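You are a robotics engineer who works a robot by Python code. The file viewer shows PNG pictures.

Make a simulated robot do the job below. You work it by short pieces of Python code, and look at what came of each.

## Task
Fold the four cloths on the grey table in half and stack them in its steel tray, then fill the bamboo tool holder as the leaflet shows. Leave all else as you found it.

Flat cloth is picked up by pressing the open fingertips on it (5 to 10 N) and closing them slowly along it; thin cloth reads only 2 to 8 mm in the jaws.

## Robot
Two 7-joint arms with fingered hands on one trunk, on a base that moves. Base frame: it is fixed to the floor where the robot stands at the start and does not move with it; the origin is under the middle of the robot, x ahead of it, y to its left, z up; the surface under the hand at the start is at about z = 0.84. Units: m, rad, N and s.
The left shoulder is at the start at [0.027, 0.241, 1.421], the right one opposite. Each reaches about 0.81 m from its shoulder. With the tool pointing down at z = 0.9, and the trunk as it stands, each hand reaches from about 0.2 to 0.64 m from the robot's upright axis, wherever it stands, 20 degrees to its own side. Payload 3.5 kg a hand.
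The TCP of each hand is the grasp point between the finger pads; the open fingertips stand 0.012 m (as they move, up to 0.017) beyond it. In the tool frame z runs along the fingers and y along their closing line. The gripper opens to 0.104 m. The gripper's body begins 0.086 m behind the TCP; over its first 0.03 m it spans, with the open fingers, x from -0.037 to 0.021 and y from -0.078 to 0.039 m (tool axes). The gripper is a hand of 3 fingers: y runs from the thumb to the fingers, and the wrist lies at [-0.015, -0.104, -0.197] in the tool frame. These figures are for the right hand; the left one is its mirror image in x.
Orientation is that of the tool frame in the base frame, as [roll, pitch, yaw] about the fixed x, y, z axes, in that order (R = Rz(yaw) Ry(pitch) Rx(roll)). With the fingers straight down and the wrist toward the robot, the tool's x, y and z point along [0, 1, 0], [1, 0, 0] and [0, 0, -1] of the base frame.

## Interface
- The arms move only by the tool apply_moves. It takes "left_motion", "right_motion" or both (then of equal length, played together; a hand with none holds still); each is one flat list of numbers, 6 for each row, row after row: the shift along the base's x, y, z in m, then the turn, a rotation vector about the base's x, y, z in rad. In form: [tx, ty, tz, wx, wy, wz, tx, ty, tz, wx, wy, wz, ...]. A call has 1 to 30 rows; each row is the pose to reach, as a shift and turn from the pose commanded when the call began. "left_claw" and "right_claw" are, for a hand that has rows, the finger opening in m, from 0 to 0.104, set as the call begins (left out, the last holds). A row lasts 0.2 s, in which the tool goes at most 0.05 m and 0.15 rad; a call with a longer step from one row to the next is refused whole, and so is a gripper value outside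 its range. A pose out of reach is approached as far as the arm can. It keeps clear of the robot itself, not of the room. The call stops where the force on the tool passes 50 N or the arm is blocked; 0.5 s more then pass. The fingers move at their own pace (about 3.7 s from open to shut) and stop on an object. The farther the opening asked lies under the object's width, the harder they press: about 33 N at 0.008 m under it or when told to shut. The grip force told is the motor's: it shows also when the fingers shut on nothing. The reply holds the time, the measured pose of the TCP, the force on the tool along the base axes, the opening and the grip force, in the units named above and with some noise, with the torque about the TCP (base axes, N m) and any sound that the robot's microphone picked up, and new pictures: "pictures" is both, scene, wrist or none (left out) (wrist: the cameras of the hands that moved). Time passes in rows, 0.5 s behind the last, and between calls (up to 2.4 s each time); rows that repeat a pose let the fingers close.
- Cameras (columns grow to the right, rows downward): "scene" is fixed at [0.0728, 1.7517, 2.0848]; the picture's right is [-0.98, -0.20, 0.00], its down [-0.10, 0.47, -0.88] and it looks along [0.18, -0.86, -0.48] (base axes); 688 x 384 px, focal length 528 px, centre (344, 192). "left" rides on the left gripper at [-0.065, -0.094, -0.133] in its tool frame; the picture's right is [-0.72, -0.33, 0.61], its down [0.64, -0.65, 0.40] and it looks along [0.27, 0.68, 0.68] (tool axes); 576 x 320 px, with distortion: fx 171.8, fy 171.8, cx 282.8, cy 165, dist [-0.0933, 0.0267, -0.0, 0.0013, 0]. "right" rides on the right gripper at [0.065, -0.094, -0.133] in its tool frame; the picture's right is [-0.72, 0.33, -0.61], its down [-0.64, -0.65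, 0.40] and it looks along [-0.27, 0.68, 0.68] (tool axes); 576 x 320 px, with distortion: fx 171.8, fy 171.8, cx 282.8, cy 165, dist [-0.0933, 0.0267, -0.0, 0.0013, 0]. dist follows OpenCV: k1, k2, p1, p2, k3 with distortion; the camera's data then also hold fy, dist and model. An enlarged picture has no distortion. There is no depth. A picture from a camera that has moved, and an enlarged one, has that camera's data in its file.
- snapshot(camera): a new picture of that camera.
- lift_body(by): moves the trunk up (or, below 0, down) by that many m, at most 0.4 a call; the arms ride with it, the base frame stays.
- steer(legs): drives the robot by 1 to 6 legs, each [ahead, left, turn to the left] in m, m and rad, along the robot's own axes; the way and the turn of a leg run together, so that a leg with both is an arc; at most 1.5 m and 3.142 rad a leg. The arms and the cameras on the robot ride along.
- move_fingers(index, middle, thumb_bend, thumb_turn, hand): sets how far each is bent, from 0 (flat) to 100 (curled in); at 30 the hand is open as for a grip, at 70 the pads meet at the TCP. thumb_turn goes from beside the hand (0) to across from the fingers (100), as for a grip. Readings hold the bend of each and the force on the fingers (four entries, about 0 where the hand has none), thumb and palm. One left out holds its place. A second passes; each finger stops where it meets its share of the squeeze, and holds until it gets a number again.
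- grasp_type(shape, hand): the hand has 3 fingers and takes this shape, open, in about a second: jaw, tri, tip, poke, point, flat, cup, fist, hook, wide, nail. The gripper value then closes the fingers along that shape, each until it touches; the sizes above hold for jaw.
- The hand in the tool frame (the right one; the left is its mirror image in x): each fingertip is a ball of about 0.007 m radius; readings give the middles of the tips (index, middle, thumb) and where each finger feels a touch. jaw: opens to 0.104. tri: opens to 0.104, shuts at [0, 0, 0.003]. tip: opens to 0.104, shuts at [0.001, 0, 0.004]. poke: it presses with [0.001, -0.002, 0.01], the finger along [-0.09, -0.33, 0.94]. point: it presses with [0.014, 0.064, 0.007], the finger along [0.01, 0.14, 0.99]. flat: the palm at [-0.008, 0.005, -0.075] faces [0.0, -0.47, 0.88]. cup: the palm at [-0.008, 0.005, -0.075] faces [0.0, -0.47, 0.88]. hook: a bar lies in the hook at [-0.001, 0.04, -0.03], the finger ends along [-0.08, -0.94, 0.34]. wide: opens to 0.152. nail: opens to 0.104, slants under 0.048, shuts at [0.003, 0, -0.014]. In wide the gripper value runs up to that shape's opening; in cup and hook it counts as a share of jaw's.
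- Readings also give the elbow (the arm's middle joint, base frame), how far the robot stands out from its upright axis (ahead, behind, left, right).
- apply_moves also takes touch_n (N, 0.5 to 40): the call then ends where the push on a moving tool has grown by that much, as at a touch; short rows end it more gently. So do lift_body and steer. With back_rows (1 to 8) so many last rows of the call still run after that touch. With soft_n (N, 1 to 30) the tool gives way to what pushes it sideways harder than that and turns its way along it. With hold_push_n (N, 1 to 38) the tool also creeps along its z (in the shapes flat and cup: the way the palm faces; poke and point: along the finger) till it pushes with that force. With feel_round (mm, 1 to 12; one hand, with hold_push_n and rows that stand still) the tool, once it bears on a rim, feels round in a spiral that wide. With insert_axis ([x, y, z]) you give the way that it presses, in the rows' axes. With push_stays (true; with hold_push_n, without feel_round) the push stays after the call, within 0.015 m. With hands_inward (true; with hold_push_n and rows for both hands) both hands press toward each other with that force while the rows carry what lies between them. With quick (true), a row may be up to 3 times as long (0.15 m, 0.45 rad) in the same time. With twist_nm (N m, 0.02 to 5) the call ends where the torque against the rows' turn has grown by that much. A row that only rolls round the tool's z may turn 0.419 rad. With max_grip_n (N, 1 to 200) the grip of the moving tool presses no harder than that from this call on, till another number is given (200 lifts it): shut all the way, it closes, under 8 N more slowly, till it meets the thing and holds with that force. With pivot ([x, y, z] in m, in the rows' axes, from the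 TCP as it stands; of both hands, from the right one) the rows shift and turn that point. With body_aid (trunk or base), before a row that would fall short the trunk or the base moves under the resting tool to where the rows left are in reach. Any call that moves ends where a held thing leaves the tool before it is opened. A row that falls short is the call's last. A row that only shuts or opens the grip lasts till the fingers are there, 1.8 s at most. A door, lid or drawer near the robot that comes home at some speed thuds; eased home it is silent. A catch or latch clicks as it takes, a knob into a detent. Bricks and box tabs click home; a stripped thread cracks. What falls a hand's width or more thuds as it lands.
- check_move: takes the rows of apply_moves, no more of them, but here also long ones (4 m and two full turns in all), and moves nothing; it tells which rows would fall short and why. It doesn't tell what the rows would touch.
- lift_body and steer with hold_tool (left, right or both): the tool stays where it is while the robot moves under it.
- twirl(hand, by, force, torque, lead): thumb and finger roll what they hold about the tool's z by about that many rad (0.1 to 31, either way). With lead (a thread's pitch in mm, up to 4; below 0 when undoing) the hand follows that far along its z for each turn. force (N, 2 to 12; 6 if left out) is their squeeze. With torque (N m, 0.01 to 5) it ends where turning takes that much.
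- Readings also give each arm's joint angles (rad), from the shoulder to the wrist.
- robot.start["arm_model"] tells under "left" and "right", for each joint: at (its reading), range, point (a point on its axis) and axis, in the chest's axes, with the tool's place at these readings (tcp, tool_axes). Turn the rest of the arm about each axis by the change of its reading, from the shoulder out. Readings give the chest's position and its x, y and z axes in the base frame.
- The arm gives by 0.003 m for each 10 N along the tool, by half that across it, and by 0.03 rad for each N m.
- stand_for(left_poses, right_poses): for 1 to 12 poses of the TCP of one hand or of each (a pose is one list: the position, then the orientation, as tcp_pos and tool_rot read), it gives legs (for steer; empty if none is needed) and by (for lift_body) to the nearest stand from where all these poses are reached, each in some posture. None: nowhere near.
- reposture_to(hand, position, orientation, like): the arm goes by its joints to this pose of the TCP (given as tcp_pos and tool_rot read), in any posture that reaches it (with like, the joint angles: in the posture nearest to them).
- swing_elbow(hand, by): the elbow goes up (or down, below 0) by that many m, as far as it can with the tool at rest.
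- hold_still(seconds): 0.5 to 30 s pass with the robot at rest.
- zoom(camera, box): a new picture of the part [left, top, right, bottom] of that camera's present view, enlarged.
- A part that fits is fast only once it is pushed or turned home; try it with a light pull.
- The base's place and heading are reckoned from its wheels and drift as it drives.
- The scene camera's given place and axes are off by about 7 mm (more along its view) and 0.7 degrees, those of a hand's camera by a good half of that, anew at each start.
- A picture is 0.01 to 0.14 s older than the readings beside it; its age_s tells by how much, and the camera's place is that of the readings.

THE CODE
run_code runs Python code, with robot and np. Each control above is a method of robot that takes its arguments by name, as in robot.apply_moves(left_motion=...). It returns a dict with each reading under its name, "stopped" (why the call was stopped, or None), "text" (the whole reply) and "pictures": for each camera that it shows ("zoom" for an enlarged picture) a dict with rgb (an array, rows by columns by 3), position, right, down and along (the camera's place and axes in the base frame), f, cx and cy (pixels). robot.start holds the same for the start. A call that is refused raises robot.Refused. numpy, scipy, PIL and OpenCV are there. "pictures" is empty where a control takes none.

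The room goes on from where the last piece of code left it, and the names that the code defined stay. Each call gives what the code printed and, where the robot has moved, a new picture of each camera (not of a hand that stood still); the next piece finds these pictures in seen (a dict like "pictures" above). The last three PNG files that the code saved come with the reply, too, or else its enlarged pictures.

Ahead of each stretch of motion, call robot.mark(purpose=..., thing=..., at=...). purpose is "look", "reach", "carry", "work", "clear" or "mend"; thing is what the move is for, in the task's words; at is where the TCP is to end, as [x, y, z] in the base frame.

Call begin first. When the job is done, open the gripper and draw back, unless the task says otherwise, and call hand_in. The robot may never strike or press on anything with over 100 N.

Request:
begin()

```text
The code runs in /workdir/runs/start0.
time: 0.0
left_tcp_pos: [0.4696, 0.3534, 1.0908]
left_tool_rot: [-3.142, 0.0, 1.571]
left_ft_force: [0.0, 0.0, 0.0]
left_moment: [0.0, 0.0, 0.0]
left_width: 0.1036
left_grip_force: 0.0
left_shape: jaw
left_bend: [30.0, 30.0, 30.0, 97.0]
left_finger forces: [0.0, 0.0, 0.0, 0.0, 0.1, 0.1]
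left_fingertips: [[-0.0057, 0.0581, 0.0036], [0.011, 0.0595, 0.0042], [-0.0004, -0.0592, 0.0016]]
left_joint angles: [0.253, 0.367, 0.15, 1.895, 0.396, -1.515, -0.017]
left_elbow: [0.119, 0.353, 1.156]
right_tcp_pos: [0.3108, -0.4488, 1.0106]
right_tool_rot: [-3.142, 0.0, 1.573]
right_ft_force: [0.0, 0.0, 0.0]
right_moment: [0.0, 0.0, 0.0]
right_width: 0.1036
right_grip_force: 0.0
right_shape: jaw
right_bend: [30.0, 30.0, 30.0, 97.0]
right_finger forces: [0.0, 0.1, 0.0, 0.0, 0.0, 0.1]
right_fingertips: [[0.0058, 0.0581, 0.0039], [-0.0106, 0.0586, 0.0041], [0.0006, -0.0588, 0.002]]
right_joint angles: [-0.871, 1.201, 0.298, 2.021, 0.658, -0.562, 0.616]
right_elbow: [-0.035, -0.525, 1.336]
trunk travel left (down, up): [-0.516, 0.238]
robot x, y, heading: [0.0033, 0.0046, -0.002]
stands out: [0.55, 0.24, 0.42, 0.6]
chest position: [0.0068, 0.0, 1.4217]
chest axes: [[0.9998, 0.0, -0.0188], [0.0, 1.0, 0.0], [0.0188, 0.0, 0.9998]]
at 0 s; pictures: scene, right, left
```

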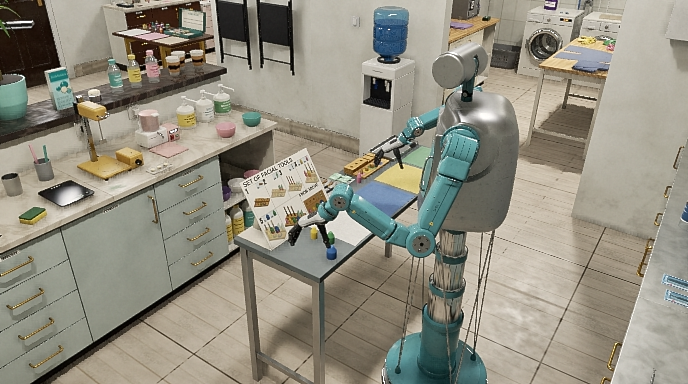

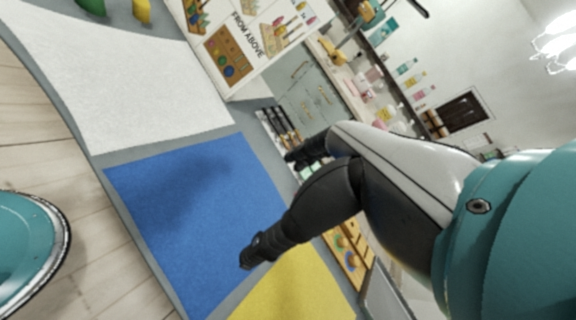

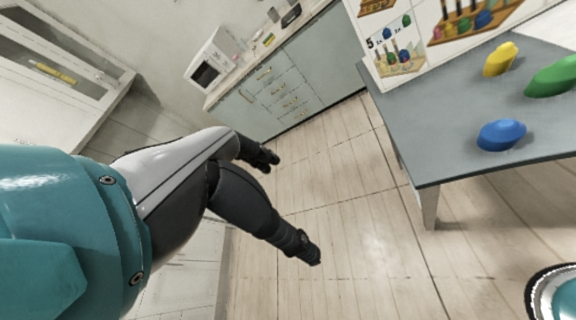

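```python
from PIL import Image
import cv2
print(robot.start.keys())
for k,v in robot.start['pictures'].items(): print(k,{a:b for a,b in v.items() if a!='rgb'})
print(robot.start['arm_model'])
z1=robot.zoom(camera='scene',box=[225,135,355,265])
z2=robot.zoom(camera='scene',box=[320,120,450,230])
z3=robot.zoom(camera='scene',box=[220,100,480,300])
print(z1['pictures']['zoom']['rgb'].shape, z1['text'])
```

```text
dict_keys(['stopped', 'text', 'time', 'left_tcp_pos', 'left_tool_rot', 'left_ft_force', 'left_moment', 'left_width', 'left_grip_force', 'left_shape', 'left_bend', 'left_finger forces', 'left_fingertips', 'left_joint angles', 'left_elbow', 'right_tcp_pos', 'right_tool_rot', 'right_ft_force', 'right_moment', 'right_width', 'right_grip_force', 'right_shape', 'right_bend', 'right_finger forces', 'right_fingertips', 'right_joint angles', 'right_elbow', 'trunk travel left (down, up)', 'robot x, y, heading', 'stands out', 'chest position', 'chest axes', 'pictures', 'arm_model'])
scene {'position': array([0.0728, 1.7517, 2.0848]), 'right': array([-0.9792, -0.2028,  0.    ]), 'down': array([-0.098 ,  0.4734, -0.8754]), 'along': array([ 0.1775, -0.8572, -0.4834]), 'f': 527.5, 'cx': 344.0, 'cy': 192.0, 'age_s': 0.026}
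right {'position': array([ 0.2167, -0.3845,  1.1434]), 'right': array([ 0.3262, -0.7189,  0.6138]), 'down': array([-0.6523, -0.6412, -0.4042]), 'along': array([ 0.6842, -0.2685, -0.6781]), 'f': 171.8, 'cx': 282.8, 'cy': 165.0, 'fy': 171.8, 'dist': array([-0.0933,  0.0267, -0.    ,  0.0013,  0.    ]), 'model': 'radial', 'age_s': 0.019}
left {'position': array([0.3758, 0.2882, 1.2232]), 'right': array([-0.3269, -0.7192, -0.6131]), 'down': array([-0.6518,  0.6414, -0.4047]), 'along': array([ 0.6843,  0.2673, -0.6784]), 'f': 171.8, 'cx': 282.8, 'cy': 165.0, 'fy': 171.8, 'dist': array([-0.0933,  0.0267, -0.    ,  0.0013,  0.    ]), 'model': 'radial', 'age_s': 0.033}
{'left': {'at': [0.25272, 0.36669, 0.14975, 1.8949, 0.39584, -1.51495, -0.0178], 'range': [[-1.15192, 2.96706], [-0.40143, 2.56563], [-2.56563, 2.56563], [0.03491, 2.51327], [-2.86234, 2.86234], [-2.00713, 2.00713], [-3.00197, 3.00197]], 'point': [[0.02, 0.1735, 0.0], [0.02, 0.2405, 0.0], [0.0411, 0.273, -0.0818], [0.1175, 0.3527, -0.264], [0.2056, 0.3653, -0.235], [0.3609, 0.3686, -0.1268], [0.3948, 0.3686, -0.1701]], 'axis': [[0.0, -1.0, 0.0], [0.9682, 0.0, 0.25], [-0.2334, -0.3586, 0.9039], [0.233, -0.9231, -0.306], [-0.8205, -0.0177, -0.5713], [0.0137, -0.9998, 0.0113], [-0.6164, 0.0005, 0.7875]], 'slides': [False, False, False, False, False, False, False], 'tcp': [0.469, 0.3534, -0.3221], 'tool_axes': [[0.0003, 1.0, -0.0003], [0.9998, -0.0003, 0.0183], [0.0183, -0.0003, -0.9998]]}, 'right': {'at': [-0.87179, 1.20026, 0.29915, 2.02092, 0.65729, -0.56252, 0.61662], 'range': [[-1.15192, 2.96706], [-0.40143, 2.56563], [-2.56563, 2.56563], [0.03491, 2.51327], [-2.86234, 2.86234], [-2.00713, 2.00713], [-3.00197, 3.00197]], 'point': [[0.02, -0.1735, 0.0], [0.02, -0.2405, 0.0], [-0.0051, -0.3249, -0.0211], [-0.0399,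 -0.5247, -0.0862], [0.0402, -0.5226, -0.1346], [0.2037, -0.464, -0.21], [0.2376, -0.464, -0.2533]], 'axis': [[0.0, -1.0, 0.0], [-0.6435, 0.0, 0.7654], [-0.2772, -0.9321, -0.233], [0.4922, -0.346, 0.7988], [0.8636, 0.3096, -0.398], [0.4565, -0.8151, 0.3566], [0.6163, 0.0007, -0.7875]], 'slides': [False, False, False, False, False, False, False], 'tcp': [0.3117, -0.4488, -0.4053], 'tool_axes': [[-0.0015, 1.0, -0.0003], [0.9998, 0.0015, 0.0183], [0.0183, -0.0003, -0.9998]]}}
(384, 688, 3) 2.95 times; it has an f, cx and cy of its own
at 0 s; pictures: 002_zoom.png, 003_zoom.png, 004_zoom.png
```

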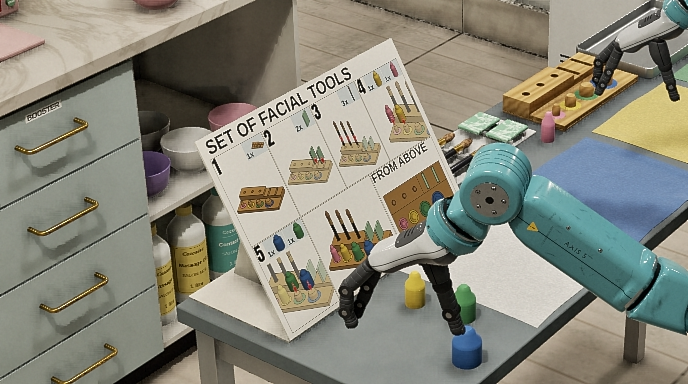

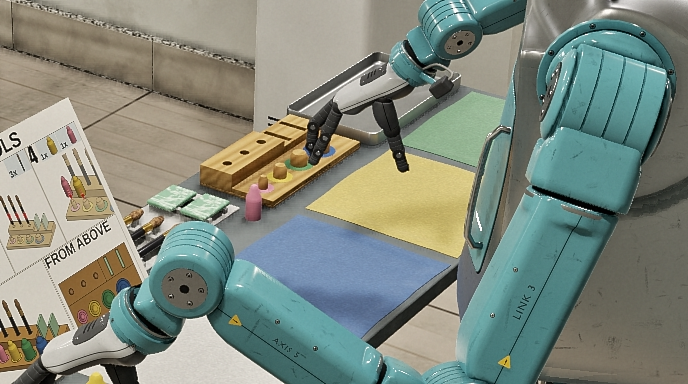

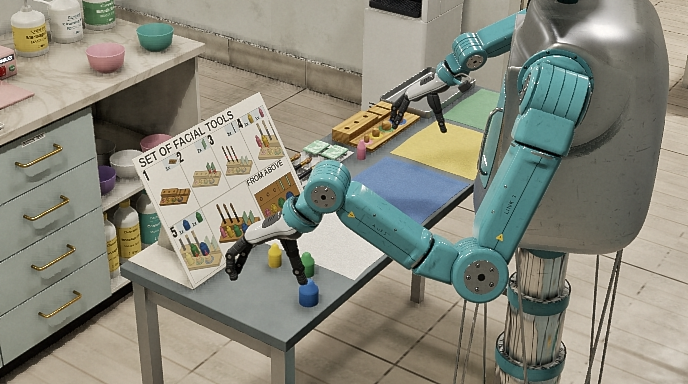

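```python
z1=robot.zoom(camera='scene',box=[238,143,338,203])
z2=robot.zoom(camera='scene',box=[238,193,338,253])
z3=robot.zoom(camera='scene',box=[318,135,418,195])
```

```text
at 0 s; pictures: 005_zoom.png, 006_zoom.png, 007_zoom.png
```

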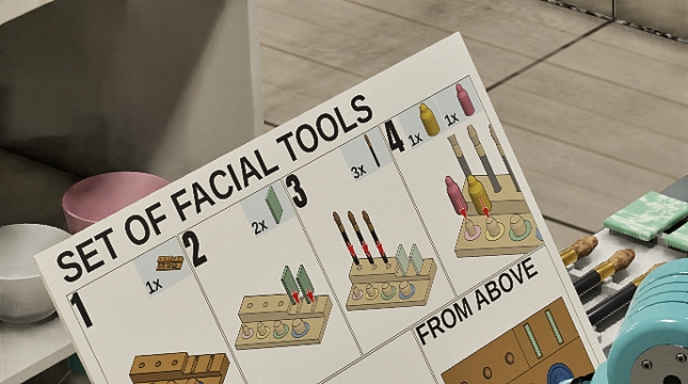

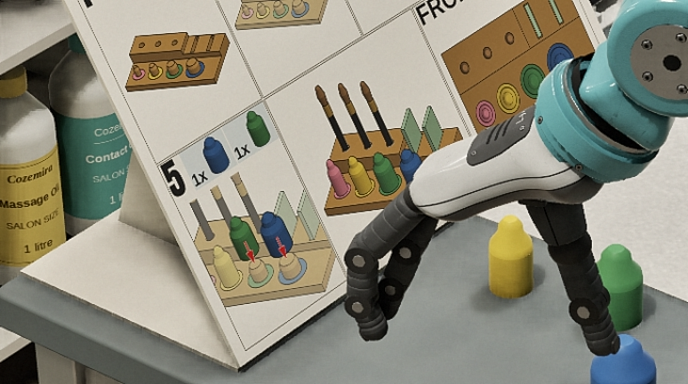

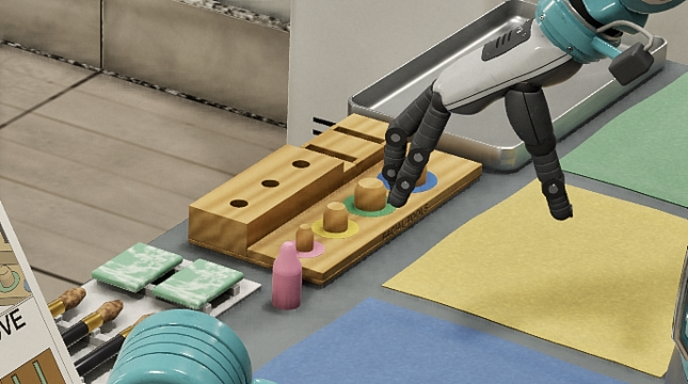

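```python
z1=robot.zoom(camera='right',box=[150,0,330,110])
z2=robot.zoom(camera='right',box=[250,190,450,320])
z3=robot.zoom(camera='left',box=[340,0,576,160])
```

```text
at 0 s; pictures: 008_zoom.png, 009_zoom.png, 010_zoom.png
```

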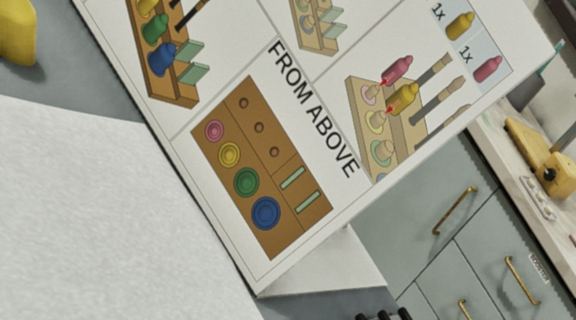

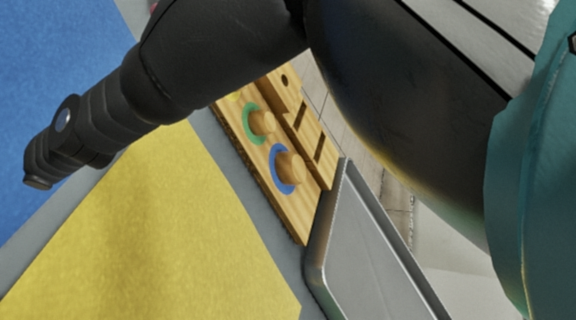

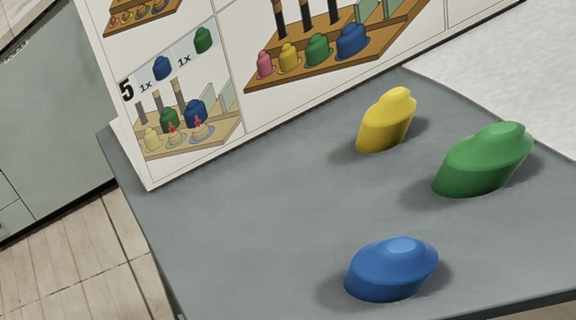

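```python
from scipy.spatial.transform import Rotation as Rot
from PIL import ImageDraw
def proj(c,P):
    P=np.asarray(P,float); d=P-np.asarray(c['position'])
    x=d@np.asarray(c['right']); y=d@np.asarray(c['down']); z=d@np.asarray(c['along'])
    z=np.where(z<1e-3,np.nan,z)
    x=x/z; y=y/z
    if 'dist' in c and c['dist'] is not None:
        k1,k2,p1,p2,k3=c['dist']; r2=x*x+y*y
        f=1+k1*r2+k2*r2*r2+k3*r2**3
        x,y=x*f+2*p1*x*y+p2*(r2+2*x*x), y*f+p1*(r2+2*y*y)+2*p2*x*y
    return np.stack([c['f']*x+c['cx'],c.get('fy',c['f'])*y+c['cy']],-1)
def ray(c,u,v):
    x=(u-c['cx'])/c['f']; y=(v-c['cy'])/c.get('fy',c['f'])
    if 'dist' in c and c['dist'] is not None:
        p=cv2.undistortPointsIter(np.array([[[x,y]]],float),np.eye(3),np.array(c['dist'],float),None,None,(3,100,1e-9))
        x,y=p[0,0]
    d=x*np.asarray(c['right'])+y*np.asarray(c['down'])+np.asarray(c['along'])
    return d/np.linalg.norm(d)
def onz(c,u,v,z):
    d=ray(c,u,v); p=np.asarray(c['position']); return p+d*(z-p[2])/d[2]
def tri(obs):
    A=np.zeros((3,3));b=np.zeros(3)
    for c,u,v in obs:
        d=ray(c,u,v);M=np.eye(3)-np.outer(d,d);A+=M;b+=M@np.asarray(c['position'])
    P=np.linalg.solve(A,b)
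    res=[np.linalg.norm(np.cross(P-np.asarray(c['position']),ray(c,u,v))) for c,u,v in obs]
    return P,np.round(res,4)
def ortho(c,xr,yr,z,res=0.001,grid=0.05,name=None):
    # picture up = +x, picture right = -y
    xs=np.arange(xr[1],xr[0],-res); ys=np.arange(yr[1],yr[0],-res)
    X,Y=np.meshgrid(xs,ys,indexing='ij')
    uv=proj(c,np.stack([X,Y,np.full_like(X,z)],-1)); uv=np.nan_to_num(uv,nan=-100).astype(np.float32)
    im=cv2.remap(np.ascontiguousarray(c['rgb']),uv[...,0]-0.5,uv[...,1]-0.5,cv2.INTER_CUBIC)
    I=Image.fromarray(im); 
    if grid:
        D=ImageDraw.Draw(I,'RGBA')
        for x in np.arange(np.ceil(xr[0]/grid)*grid,xr[1],grid):
            r=(xr[1]-x)/res; D.line([(0,r),(I.width,r)],fill=(255,0,0,70)); D.text((2,r-10),'%.2f'%x,fill=(255,0,0,255))
        for y in np.arange(np.ceil(yr[0]/grid)*grid,yr[1],grid):
            q=(yr[1]-y)/res; D.line([(q,0),(q,I.height)],fill=(255,0,0,70)); D.text((q+2,2),'%.2f'%y,fill=(255,0,0,255))
    if name: I.save(name)
    return I
S0=robot.start['pictures']
zs=robot.zoom(camera='scene',box=[225,120,465,290])['pictures']['zoom']
ortho(zs,(0.15,0.85),(-1.3,0.45),0.84,0.00125,0.1,'o1.png')
ortho(S0['right'],(0.15,0.85),(-1.3,0.45),0.84,0.00125,0.1,'o2.png')
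ortho(S0['left'],(0.15,0.85),(-1.3,0.45),0.84,0.00125,0.1,'o3.png')
```

```text
at 0 s; pictures: o1.png, o2.png, o3.png
```

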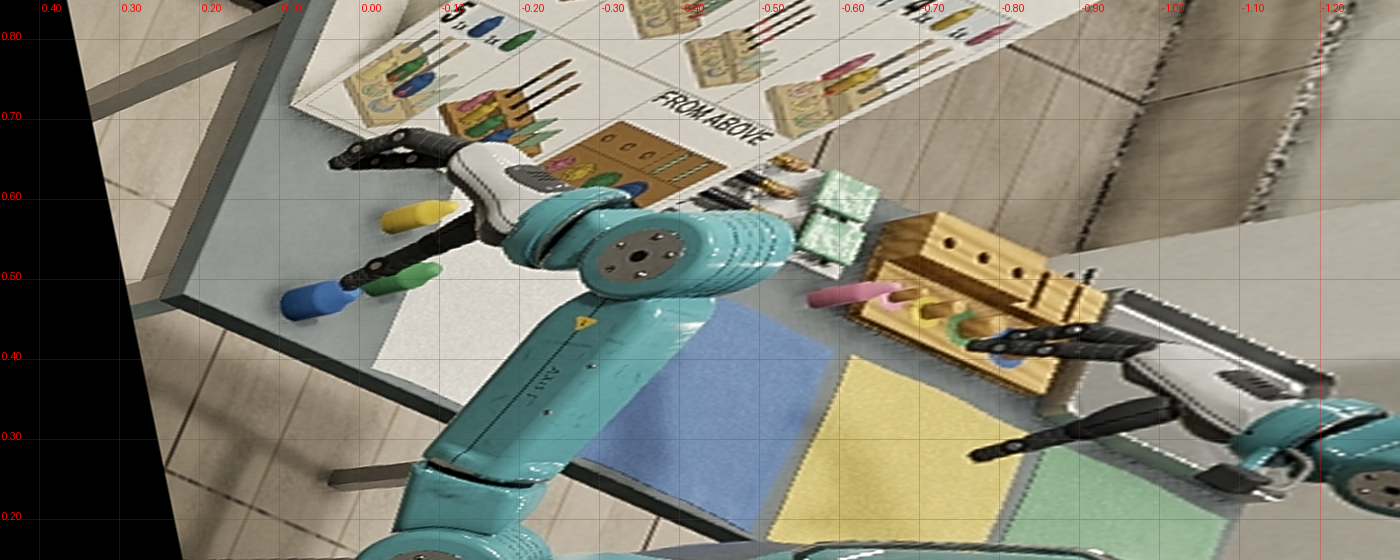

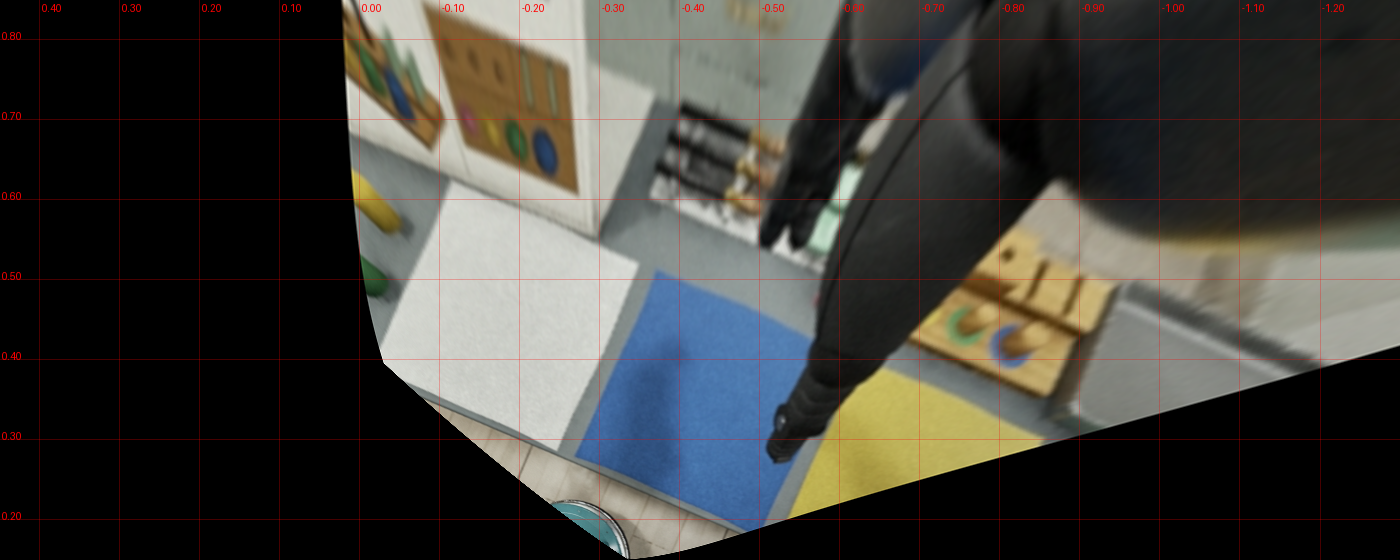

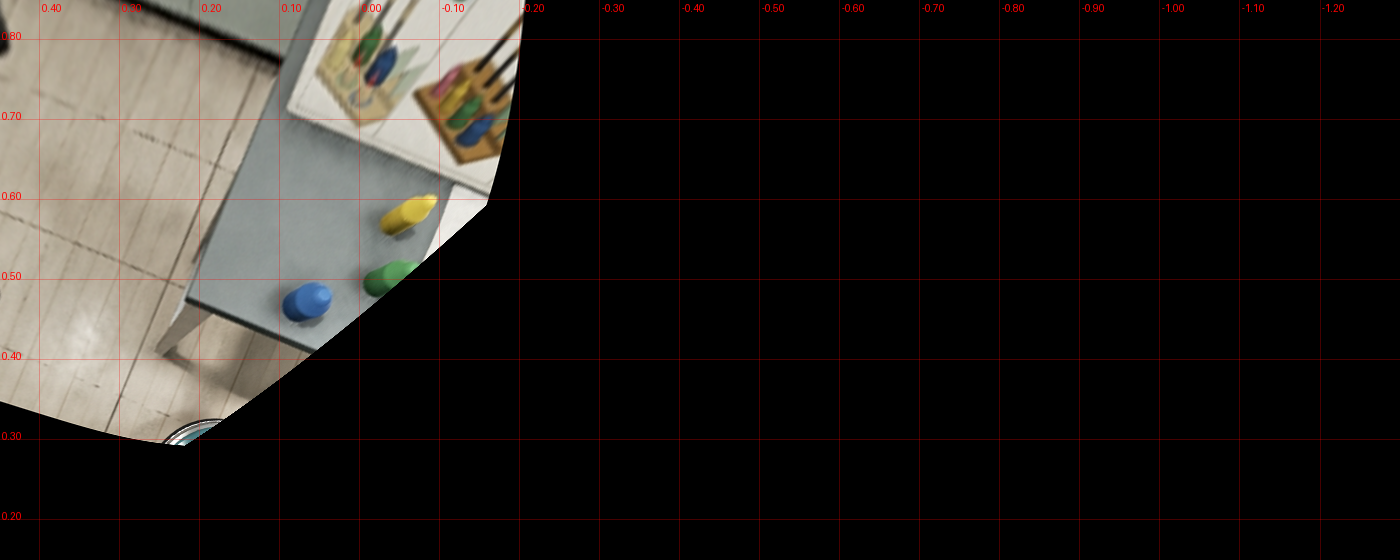

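```python
TH=np.radians(-22.6)
A_=np.array([np.cos(TH),np.sin(TH),0]); L_=np.array([-np.sin(TH),np.cos(TH),0]); Z_=np.array([0,0,1.])
def W(a,l,z): return a*A_+l*L_+z*Z_
def T(P): P=np.asarray(P); return np.stack([P@A_,P@L_,P[...,2]],-1)
def orthoT(c,ar,lr,z,res=0.001,grid=0.05,name=None):
    c2=dict(c)
    for k in ('position','right','down','along'): c2[k]=T(c[k])
    return ortho(c2,ar,lr,z,res,grid,name)
zt=robot.zoom(camera='scene',box=[360,125,450,185])['pictures']['zoom']
Image.fromarray(zt['rgb']).resize((1376,768),Image.LANCZOS).save('o0.png')
orthoT(zs,(0.25,1.0),(-1.2,0.45),0.84,0.00125,0.1,'o1.png')
orthoT(S0['right'],(0.25,1.0),(-1.2,0.45),0.84,0.00125,0.1,'o2.png')
```

```text
at 0 s; pictures: o0.png, o1.png, o2.png
```

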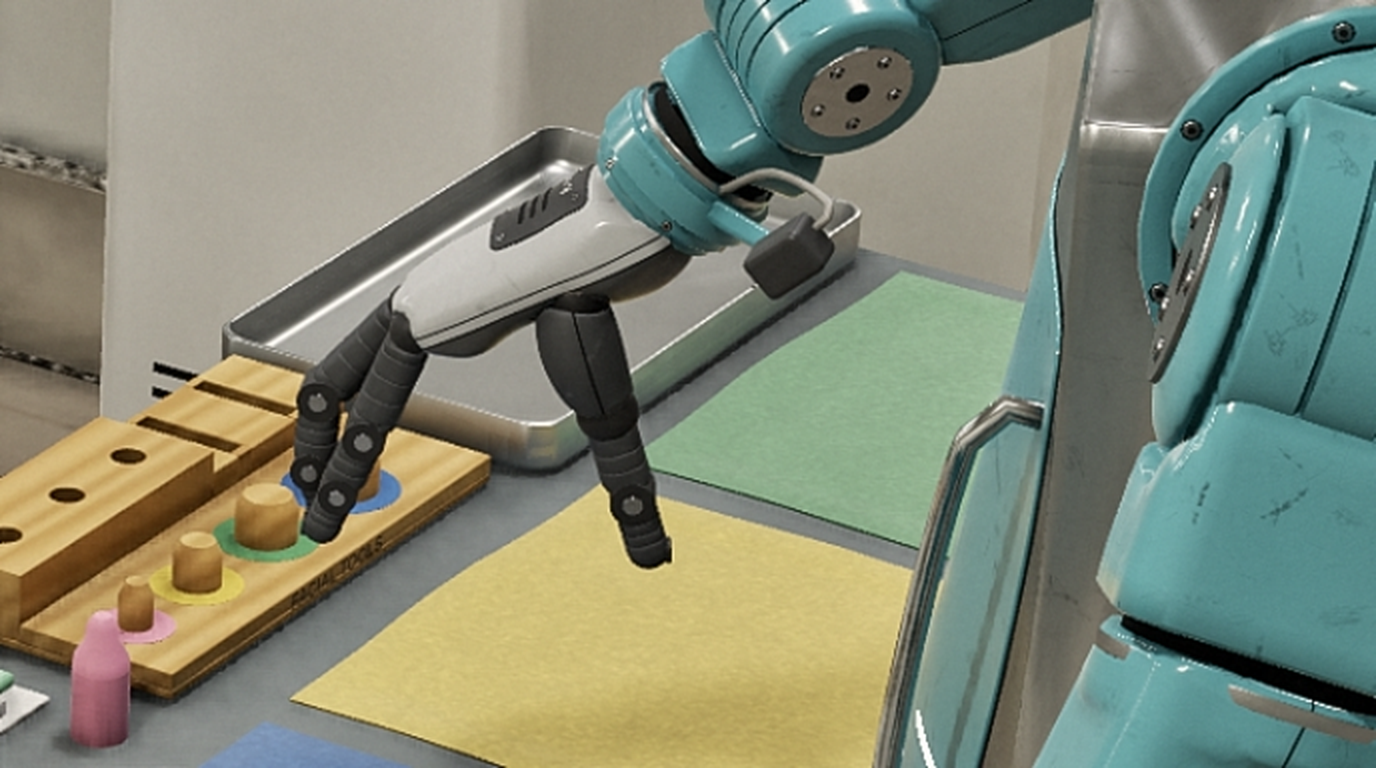

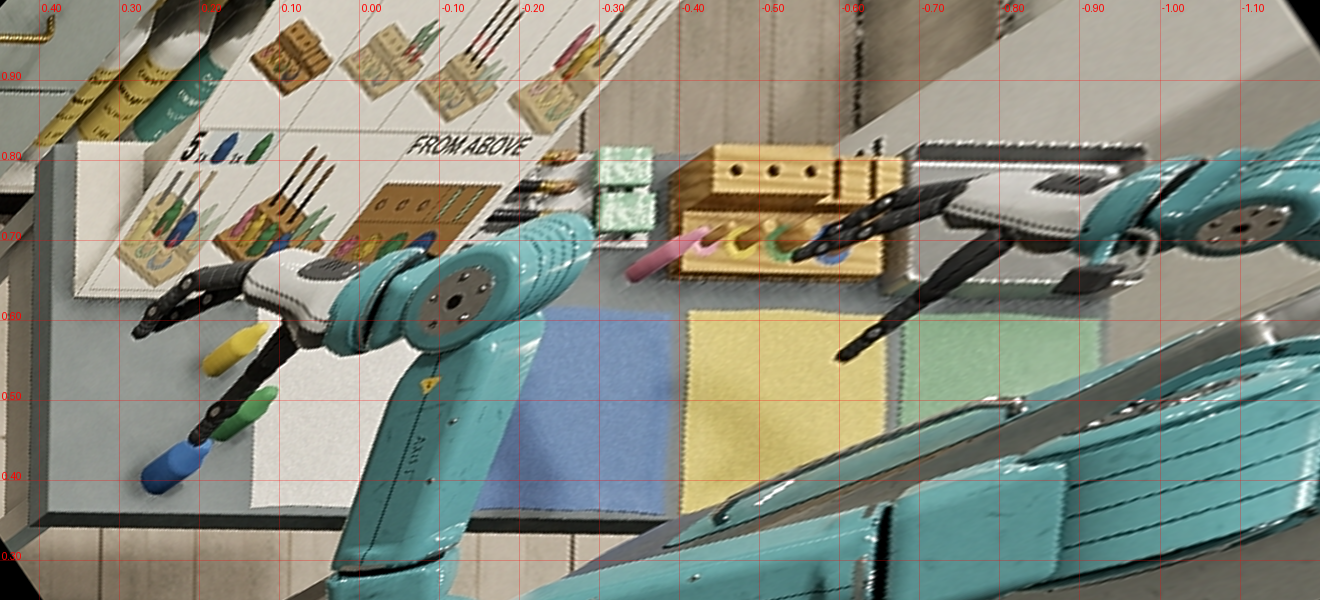

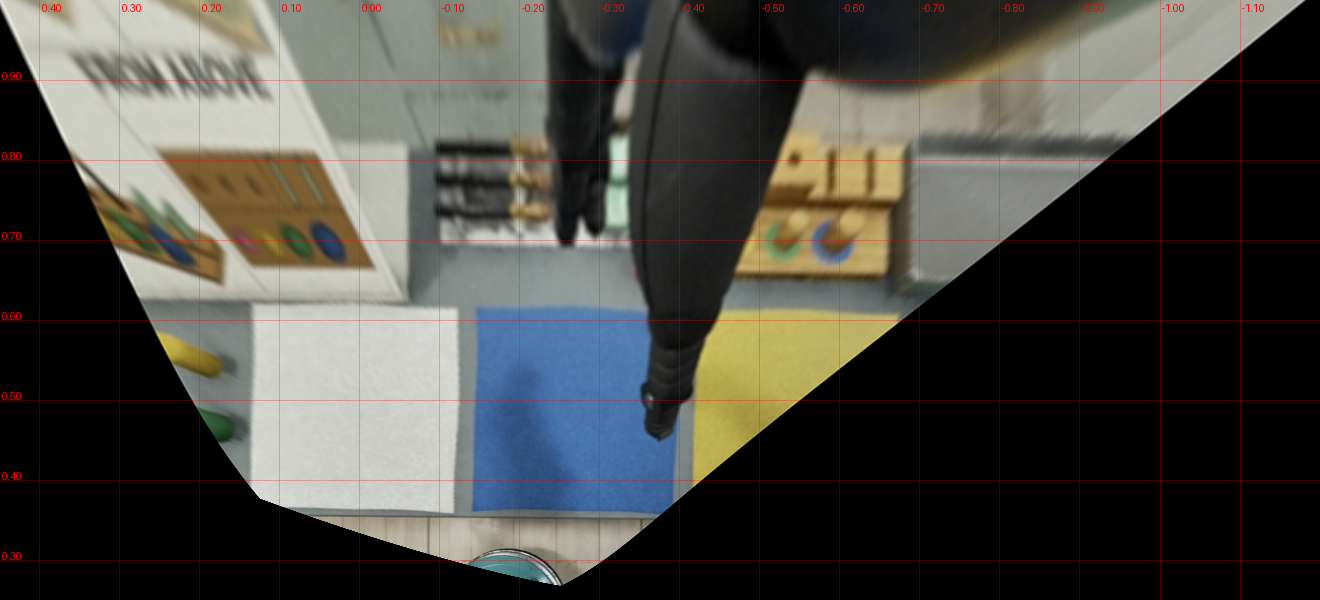

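```python
zz=robot.zoom(camera='scene',box=[330,0,688,230])['pictures']['zoom']
z3=robot.zoom(camera='scene',box=[220,200,550,384])['pictures']['zoom']
c=S0['scene']
for n,(u,v,z) in dict(disp_top=(398,70,1.0),wallcorner=(573,218,0),wallc2=(640,235,0),wall_l=(330,148,0),leg1=(388,256,0),legFL=(257,380,0),cab_r=(600,384,0),basec=(435,372,0.2)).items(): print(n,T(onz(c,u,v,z)).round(3))
orthoT(c,(-1.5,2.0),(-3,1.2),0.0,0.004,0.25,'o1.png')
Image.fromarray(zz['rgb']).save('o2.png');Image.fromarray(z3['rgb']).save('o3.png')
Rdown=Rot.from_matrix(np.array([L_,A_,-Z_]).T)
eul=Rdown.as_euler('xyz'); print(eul)
for a,z in ((0.487,0.85),(0.66,0.86),(0.78,0.86)):
    r=robot.stand_for(left_poses=[list(W(a,-0.71,z))+list(eul)],right_poses=[list(W(a,-0.90,z))+list(eul)]); print(r['text'])
```

```text
disp_top [ 1.216 -1.727  1.   ]
wallcorner [-0.126 -2.109  0.   ]
wallc2 [-0.578 -2.139  0.   ]
wall_l [ 2.127 -2.122  0.   ]
leg1 [ 0.778 -0.907  0.   ]
legFL [0.79  0.366 0.   ]
cab_r [-0.624 -0.568  0.   ]
basec [ 0.015 -0.003  0.2  ]
[3.14159265 0.         1.17635192]
legs: [[-0.075, -0.675, 0.0]]
by: -0.1
legs: [[0.0, -0.675, 0.0], [0.0, 0.0, -0.262]]
by: -0.2
legs: [[0.0, -0.675, 0.0], [0.0, 0.0, -0.524]]
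by: -0.2
at 0 s; pictures: scene, o1.png, o2.png, o3.png
```

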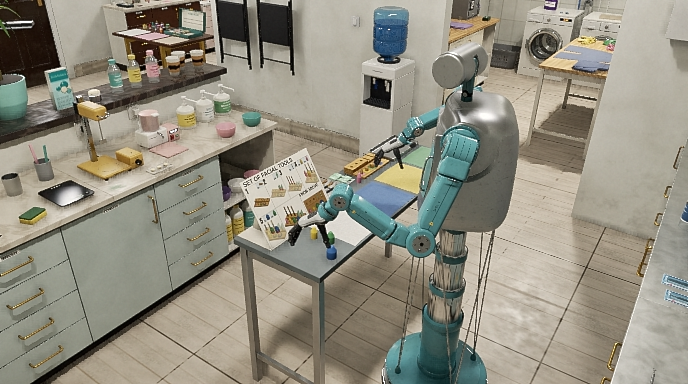

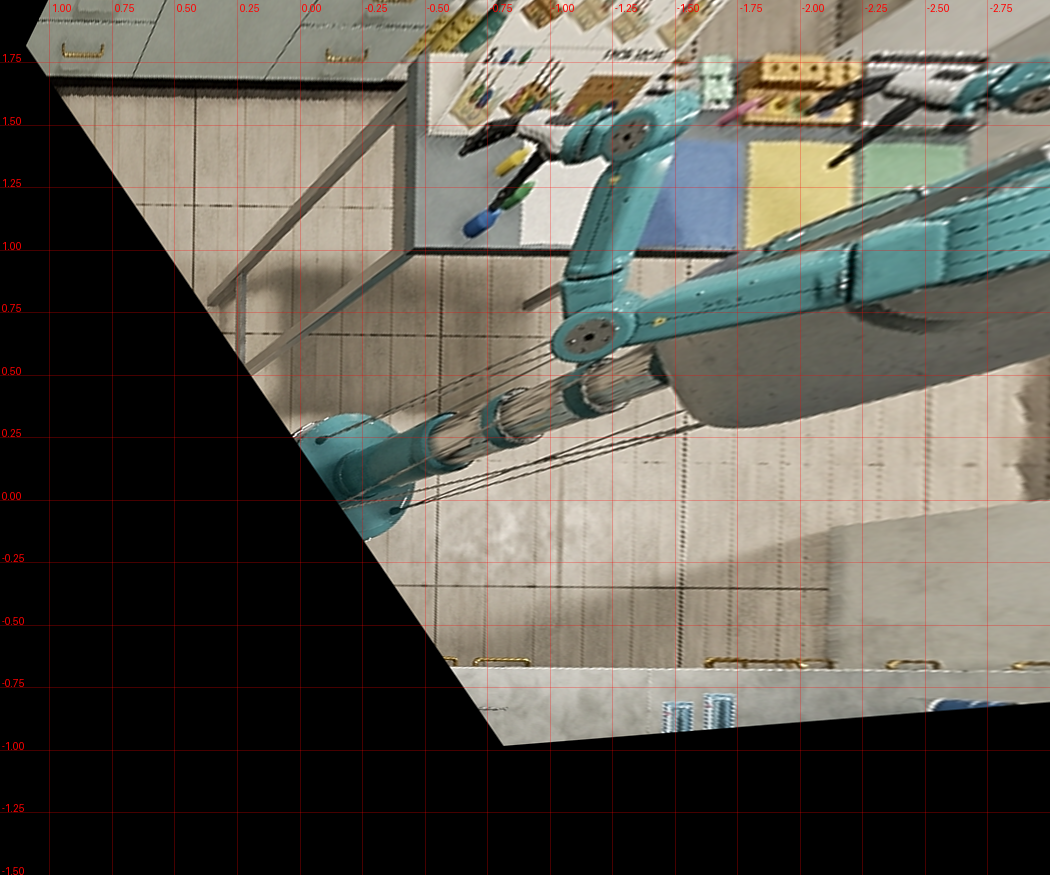

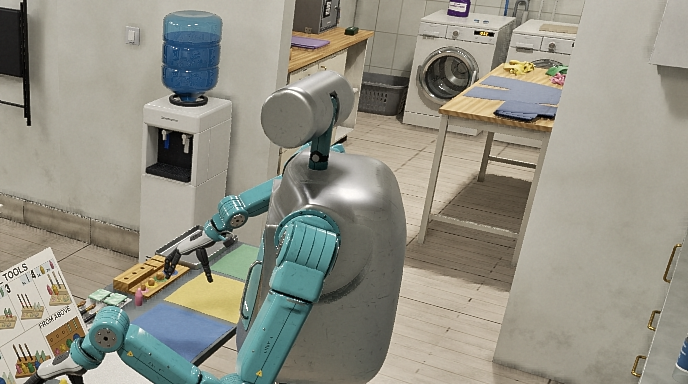

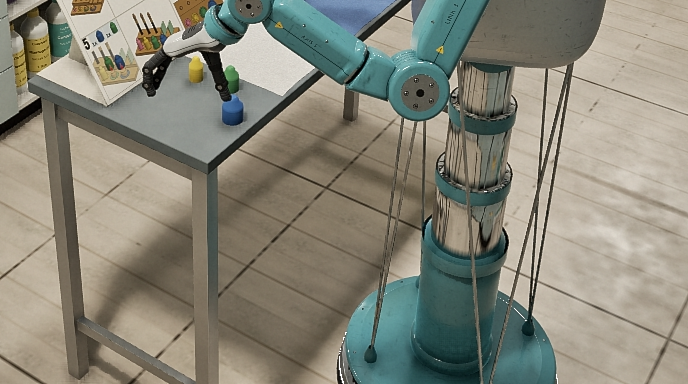

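```python
from scipy.spatial.transform import Slerp
from scipy.interpolate import PchipInterpolator
ST={'r':robot.start}; LOG=[]
def upd(r):
    if 'left_tcp_pos' in r: ST['r']=r
    return r
def pose(h,r=None):
    r=r or ST['r']; return np.array(r[h+'_tcp_pos'],float),Rot.from_euler('xyz',r[h+'_tool_rot'])
def rowsfrom(p0,R0,poses):
    out=[]
    for p,R in poses: out+=list(np.asarray(p)-p0)+list((R*R0.inv()).as_rotvec())
    return [float(x) for x in out]
def chk(**kw):
    a={}
    for h,ps in kw.items():
        a[h+'_motion']=rowsfrom(*pose(h),ps)
    r=robot.check_move(**a); print(r['text']); return r
# leaflet top right corner
print(T(tri([(S0['scene'],305.3,148.2),(S0['right'],318,21)])[0]))
for (u,v) in ((305.3,148.2),(241.5,182.5)):
    d=T(ray(S0['scene'],u,v)); p=T(S0['scene']['position'])
    for l in (-0.06,0.355): print(l,(p+d*(l-p[1])/d[1]).round(3))
R0=Rot.from_euler('xyz',[np.pi,0,np.pi/2])
for x,z in ((0.387,0.85),(0.387,0.95),(0.55,0.96),(0.68,0.96),(0.68,1.06),(0.68,1.2)):
    print(x,z); chk(left=[([x,0.10,z],R0)],right=[([x,-0.10,z],R0)])
```

```text
[ 0.76063423 -0.05106563  1.09353305]
-0.06 [ 0.769 -0.06   1.105]
0.355 [0.434 0.355 1.344]
-0.06 [ 1.203 -0.06   0.8  ]
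0.355 [0.763 0.355 1.113]
0.387 0.85
every row is in reach
left fingertips at the last pose, as now bent (base frame): [[0.445, 0.094, 0.847], [0.446, 0.111, 0.846], [0.328, 0.1, 0.848]]
right fingertips at the last pose, as now bent (base frame): [[0.445, -0.094, 0.847], [0.446, -0.111, 0.846], [0.328, -0.1, 0.848]]
0.387 0.95
every row is in reach
left fingertips at the last pose, as now bent (base frame): [[0.445, 0.094, 0.947], [0.446, 0.111, 0.946], [0.328, 0.1, 0.948]]
right fingertips at the last pose, as now bent (base frame): [[0.445, -0.094, 0.947], [0.446, -0.111, 0.946], [0.328, -0.1, 0.948]]
0.55 0.96
every row is in reach
left fingertips at the last pose, as now bent (base frame): [[0.608, 0.094, 0.957], [0.609, 0.111, 0.956], [0.491, 0.1, 0.958]]
right fingertips at the last pose, as now bent (base frame): [[0.608, -0.094, 0.957], [0.609, -0.111, 0.956], [0.491, -0.1, 0.958]]
0.68 0.96
left hand would fall short: row 1 (row 1: the arm is stretched; short by 0.048 m and 0.0 rad; the last pose is in reach with the trunk moved by -0.2 m; with body_aid the robot looks for a place from which the rows are in reach)
right hand would fall short: row 1 (row 1: the arm is stretched; short by 0.048 m and 0.0 rad; the last pose is in reach with the trunk moved by -0.2 m; with body_aid the robot looks for a place from which the rows are in reach)
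left fingertips at the last pose, as now bent (base frame): [[0.738, 0.094, 0.957], [0.739, 0.111, 0.956], [0.621, 0.1, 0.958]]
right fingertips at the last pose, as now bent (base frame): [[0.738, -0.094, 0.957], [0.739, -0.111, 0.956], [0.621, -0.1, 0.958]]
0.68 1.06
left hand would fall short: row 1 (row 1: the arm is stretched; short by 0.004 m and 0.0 rad; the last pose is in reach with the trunk moved by -0.15 m; with body_aid the robot looks for a place from which the rows are in reach)
right hand would fall short: row 1 (row 1: the arm is stretched; short by 0.005 m and 0.0 rad; the last pose is in reach with the trunk moved by -0.15 m; with body_aid the robot looks for a place from which the rows are in reach)
left fingertips at the last pose, as now bent (base frame): [[0.738, 0.094, 1.057], [0.739, 0.111, 1.056], [0.621, 0.1, 1.058]]
right fingertips at the last pose, as now bent (base frame): [[0.738, -0.094, 1.057], [0.739, -0.111, 1.056], [0.621, -0.1, 1.058]]
0.68 1.2
every row is in reach
left fingertips at the last pose, as now bent (base frame): [[0.738, 0.094, 1.197], [0.739, 0.111, 1.196], [0.621, 0.1, 1.198]]
right fingertips at the last pose, as now bent (base frame): [[0.738, -0.094, 1.197], [0.739, -0.111, 1.196], [0.621, -0.1, 1.198]]
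at 0 s; pictures: scene
```

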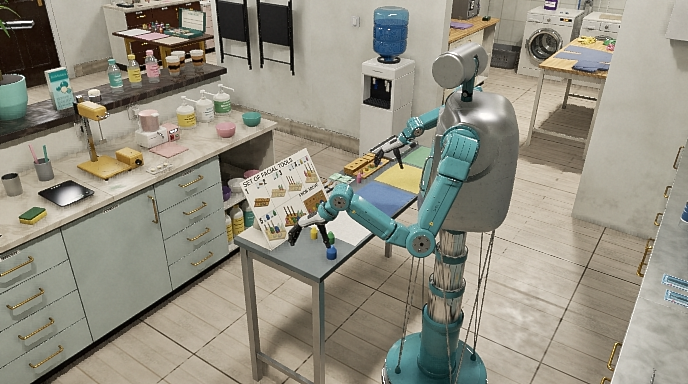

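```python
PICS=[]
def keep(r,tag=''):
    for k,c in r['pictures'].items():
        if k in('left','right'):
            c=dict(c); c['tag']=tag; c['hand']=k; c['pose']=pose(k,r); c['base']=np.array(r['robot x, y, heading']); c['tips']=np.array(r[k+'_fingertips']); c['stand']=ST.get('stand',0); PICS.append(c)
keep(robot.start,'start')
def show(r):
    s='t=%.1f stopped=%s base=%s'%(r['time'],r['stopped'],r['robot x, y, heading'])
    for h in('left','right'):
        p,R=pose(h,r); s+='\n %s T=%s rot=%s F=%s w=%.4f g=%.1f'%(h,T(p).round(4),np.degrees(T((R*Rdown.inv()).as_rotvec())).round(1),T(r[h+'_ft_force']).round(1),r[h+'_width'],r[h+'_grip_force'])
    print(s)
def drive(a,l,head=None,**kw):
    x,y,h=ST['r']['robot x, y, heading']; head=TH if head is None else head
    d=W(a,l,0)[:2]-[x,y]; d=np.array([[np.cos(h),np.sin(h)],[-np.sin(h),np.cos(h)]])@d; t=head-h
    if abs(t)>1e-3:
        V=np.array([[np.sin(t),-(1-np.cos(t))],[1-np.cos(t),np.sin(t)]])/t; d=np.linalg.solve(V,d)
    r=upd(robot.steer(legs=[[float(d[0]),float(d[1]),float(t)]],**kw)); ST['stand']=ST.get('stand',0)+1; show(r); return r
def dense(p0,R0,wps,N=400):
    P=np.array([p0]+[w[0] for w in wps]); Rs=Rot.concatenate([R0]+[w[1] for w in wps])
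    seg=[max(np.linalg.norm(P[i+1]-P[i]),(Rs[i+1]*Rs[i].inv()).magnitude()/3,1e-5) for i in range(len(wps))]
    s=np.r_[0,np.cumsum(seg)]; s/=s[-1]
    u=np.linspace(0,1,N)
    Pd=PchipInterpolator(s,P)(u) if len(wps)>1 else P[0]+np.outer(u,P[1]-P[0])
    Rd=Slerp(s,Rs)(u)
    c=np.r_[0,np.cumsum(np.maximum(np.linalg.norm(np.diff(Pd,axis=0),axis=1),(Rd[1:]*Rd[:-1].inv()).magnitude()/3))]
    return Pd,Rd,c
def plan(step=0.04,n=None,ease=True,hold=0,**hands):
    D={h:dense(*pose(h),w) for h,w in hands.items()}
    Lm=max(d[2][-1] for d in D.values())
    if n is None: n=max(1,int(np.ceil(Lm/step))+(2 if ease and Lm>2*step else 0))
    w=np.ones(n)
    if ease and n>=5: w[0]=w[-1]=0.35; w[1]=w[-2]=0.75
    f=np.cumsum(w)/w.sum(); out={}
    for h,(Pd,Rd,c) in D.items():
        c=c+np.linspace(0,1e-9,len(c)); u=np.clip(np.interp(f*c[-1],c,np.arange(len(c))),0,len(c)-1)
        ps=np.stack([np.interp(u,np.arange(len(c)),Pd[:,k]) for k in range(3)],1); rs=Slerp(np.arange(len(c)),Rd)(u)
        out[h]=[(ps[i],rs[i]) for i in range(n)]+[(ps[-1],rs[n-1])]*hold
    return out
def run(pl,tag='',**kw):
    a={h+'_motion':rowsfrom(*pose(h),ps) for h,ps in pl.items()}
    r=upd(robot.apply_moves(**a,**kw)); keep(r,tag); show(r); return r
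def RT(tilt=0,roll=0,yaw=0):
    # tilt>0: fingers swing away from the robot; roll about the ahead axis; yaw about z (degrees)
    return Rot.from_rotvec(np.radians(yaw)*Z_)*Rot.from_rotvec(np.radians(roll)*A_)*Rot.from_rotvec(-np.radians(tilt)*L_)*Rdown
def mark(p,t,at): robot.mark(purpose=p,thing=t,at=[float(x) for x in at])
mark('reach','white cloth',W(0.488,0.10,0.85))
r=drive(0.10,0.006)
pl=plan(left=[(W(0.488,0.103,1.16),RT())],right=[(W(0.488,-0.091,1.16),RT())])
r=chk(**pl)
```

```text
t=1.9 stopped=None base=[0.0908, -0.0383, -0.385]
 left T=[0.5638 0.3603 1.0908] rot=[ 0.  -0.   0.7] F=[ 0.2 -0.1  0. ] w=0.1036 g=0.1
 right T=[ 0.4151 -0.4438  1.0104] rot=[ 0.  -0.   0.8] F=[ 0.6  1.  -0.8] w=0.1036 g=0.0
every row is in reach
left fingertips at the last pose, as now bent (base frame): [[0.541, -0.12, 1.157], [0.549, -0.105, 1.156], [0.435, -0.069, 1.158]]
right fingertips at the last pose, as now bent (base frame): [[0.471, -0.288, 1.157], [0.466, -0.304, 1.156], [0.361, -0.249, 1.158]]
at 2 s; pictures: scene, right, left
```

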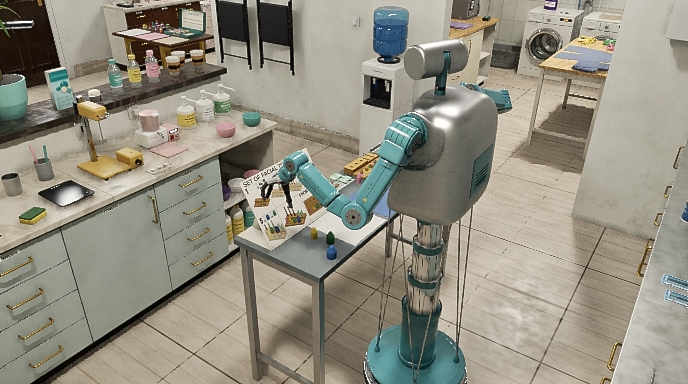

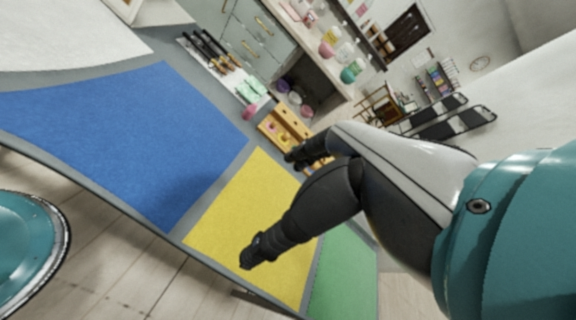

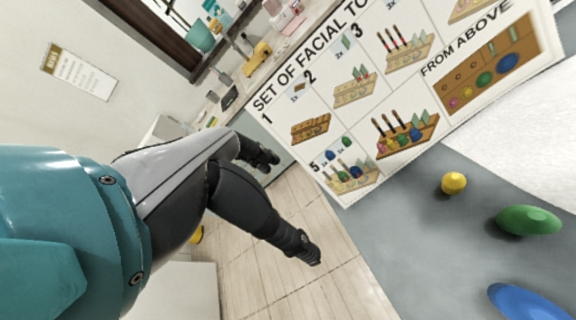

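```python
keep({**ST['r'],'pictures':{k:seen[k] for k in('left','right')}},'stand1')
def zoom(cam,box,name=None,scale=2):
    c=robot.zoom(camera=cam,box=[float(b) for b in box])['pictures']['zoom']
    if name: Image.fromarray(c['rgb']).resize((c['rgb'].shape[1]*scale,c['rgb'].shape[0]*scale),Image.LANCZOS).save(name)
    return c
zl=zoom('left',[250,0,576,200],'o1.png')
zp=zoom('right',[165,20,345,150],'o2.png')
zq=zoom('scene',[330,140,420,200],'o3.png')
```

```text
at 2 s; pictures: o1.png, o2.png, o3.png
```

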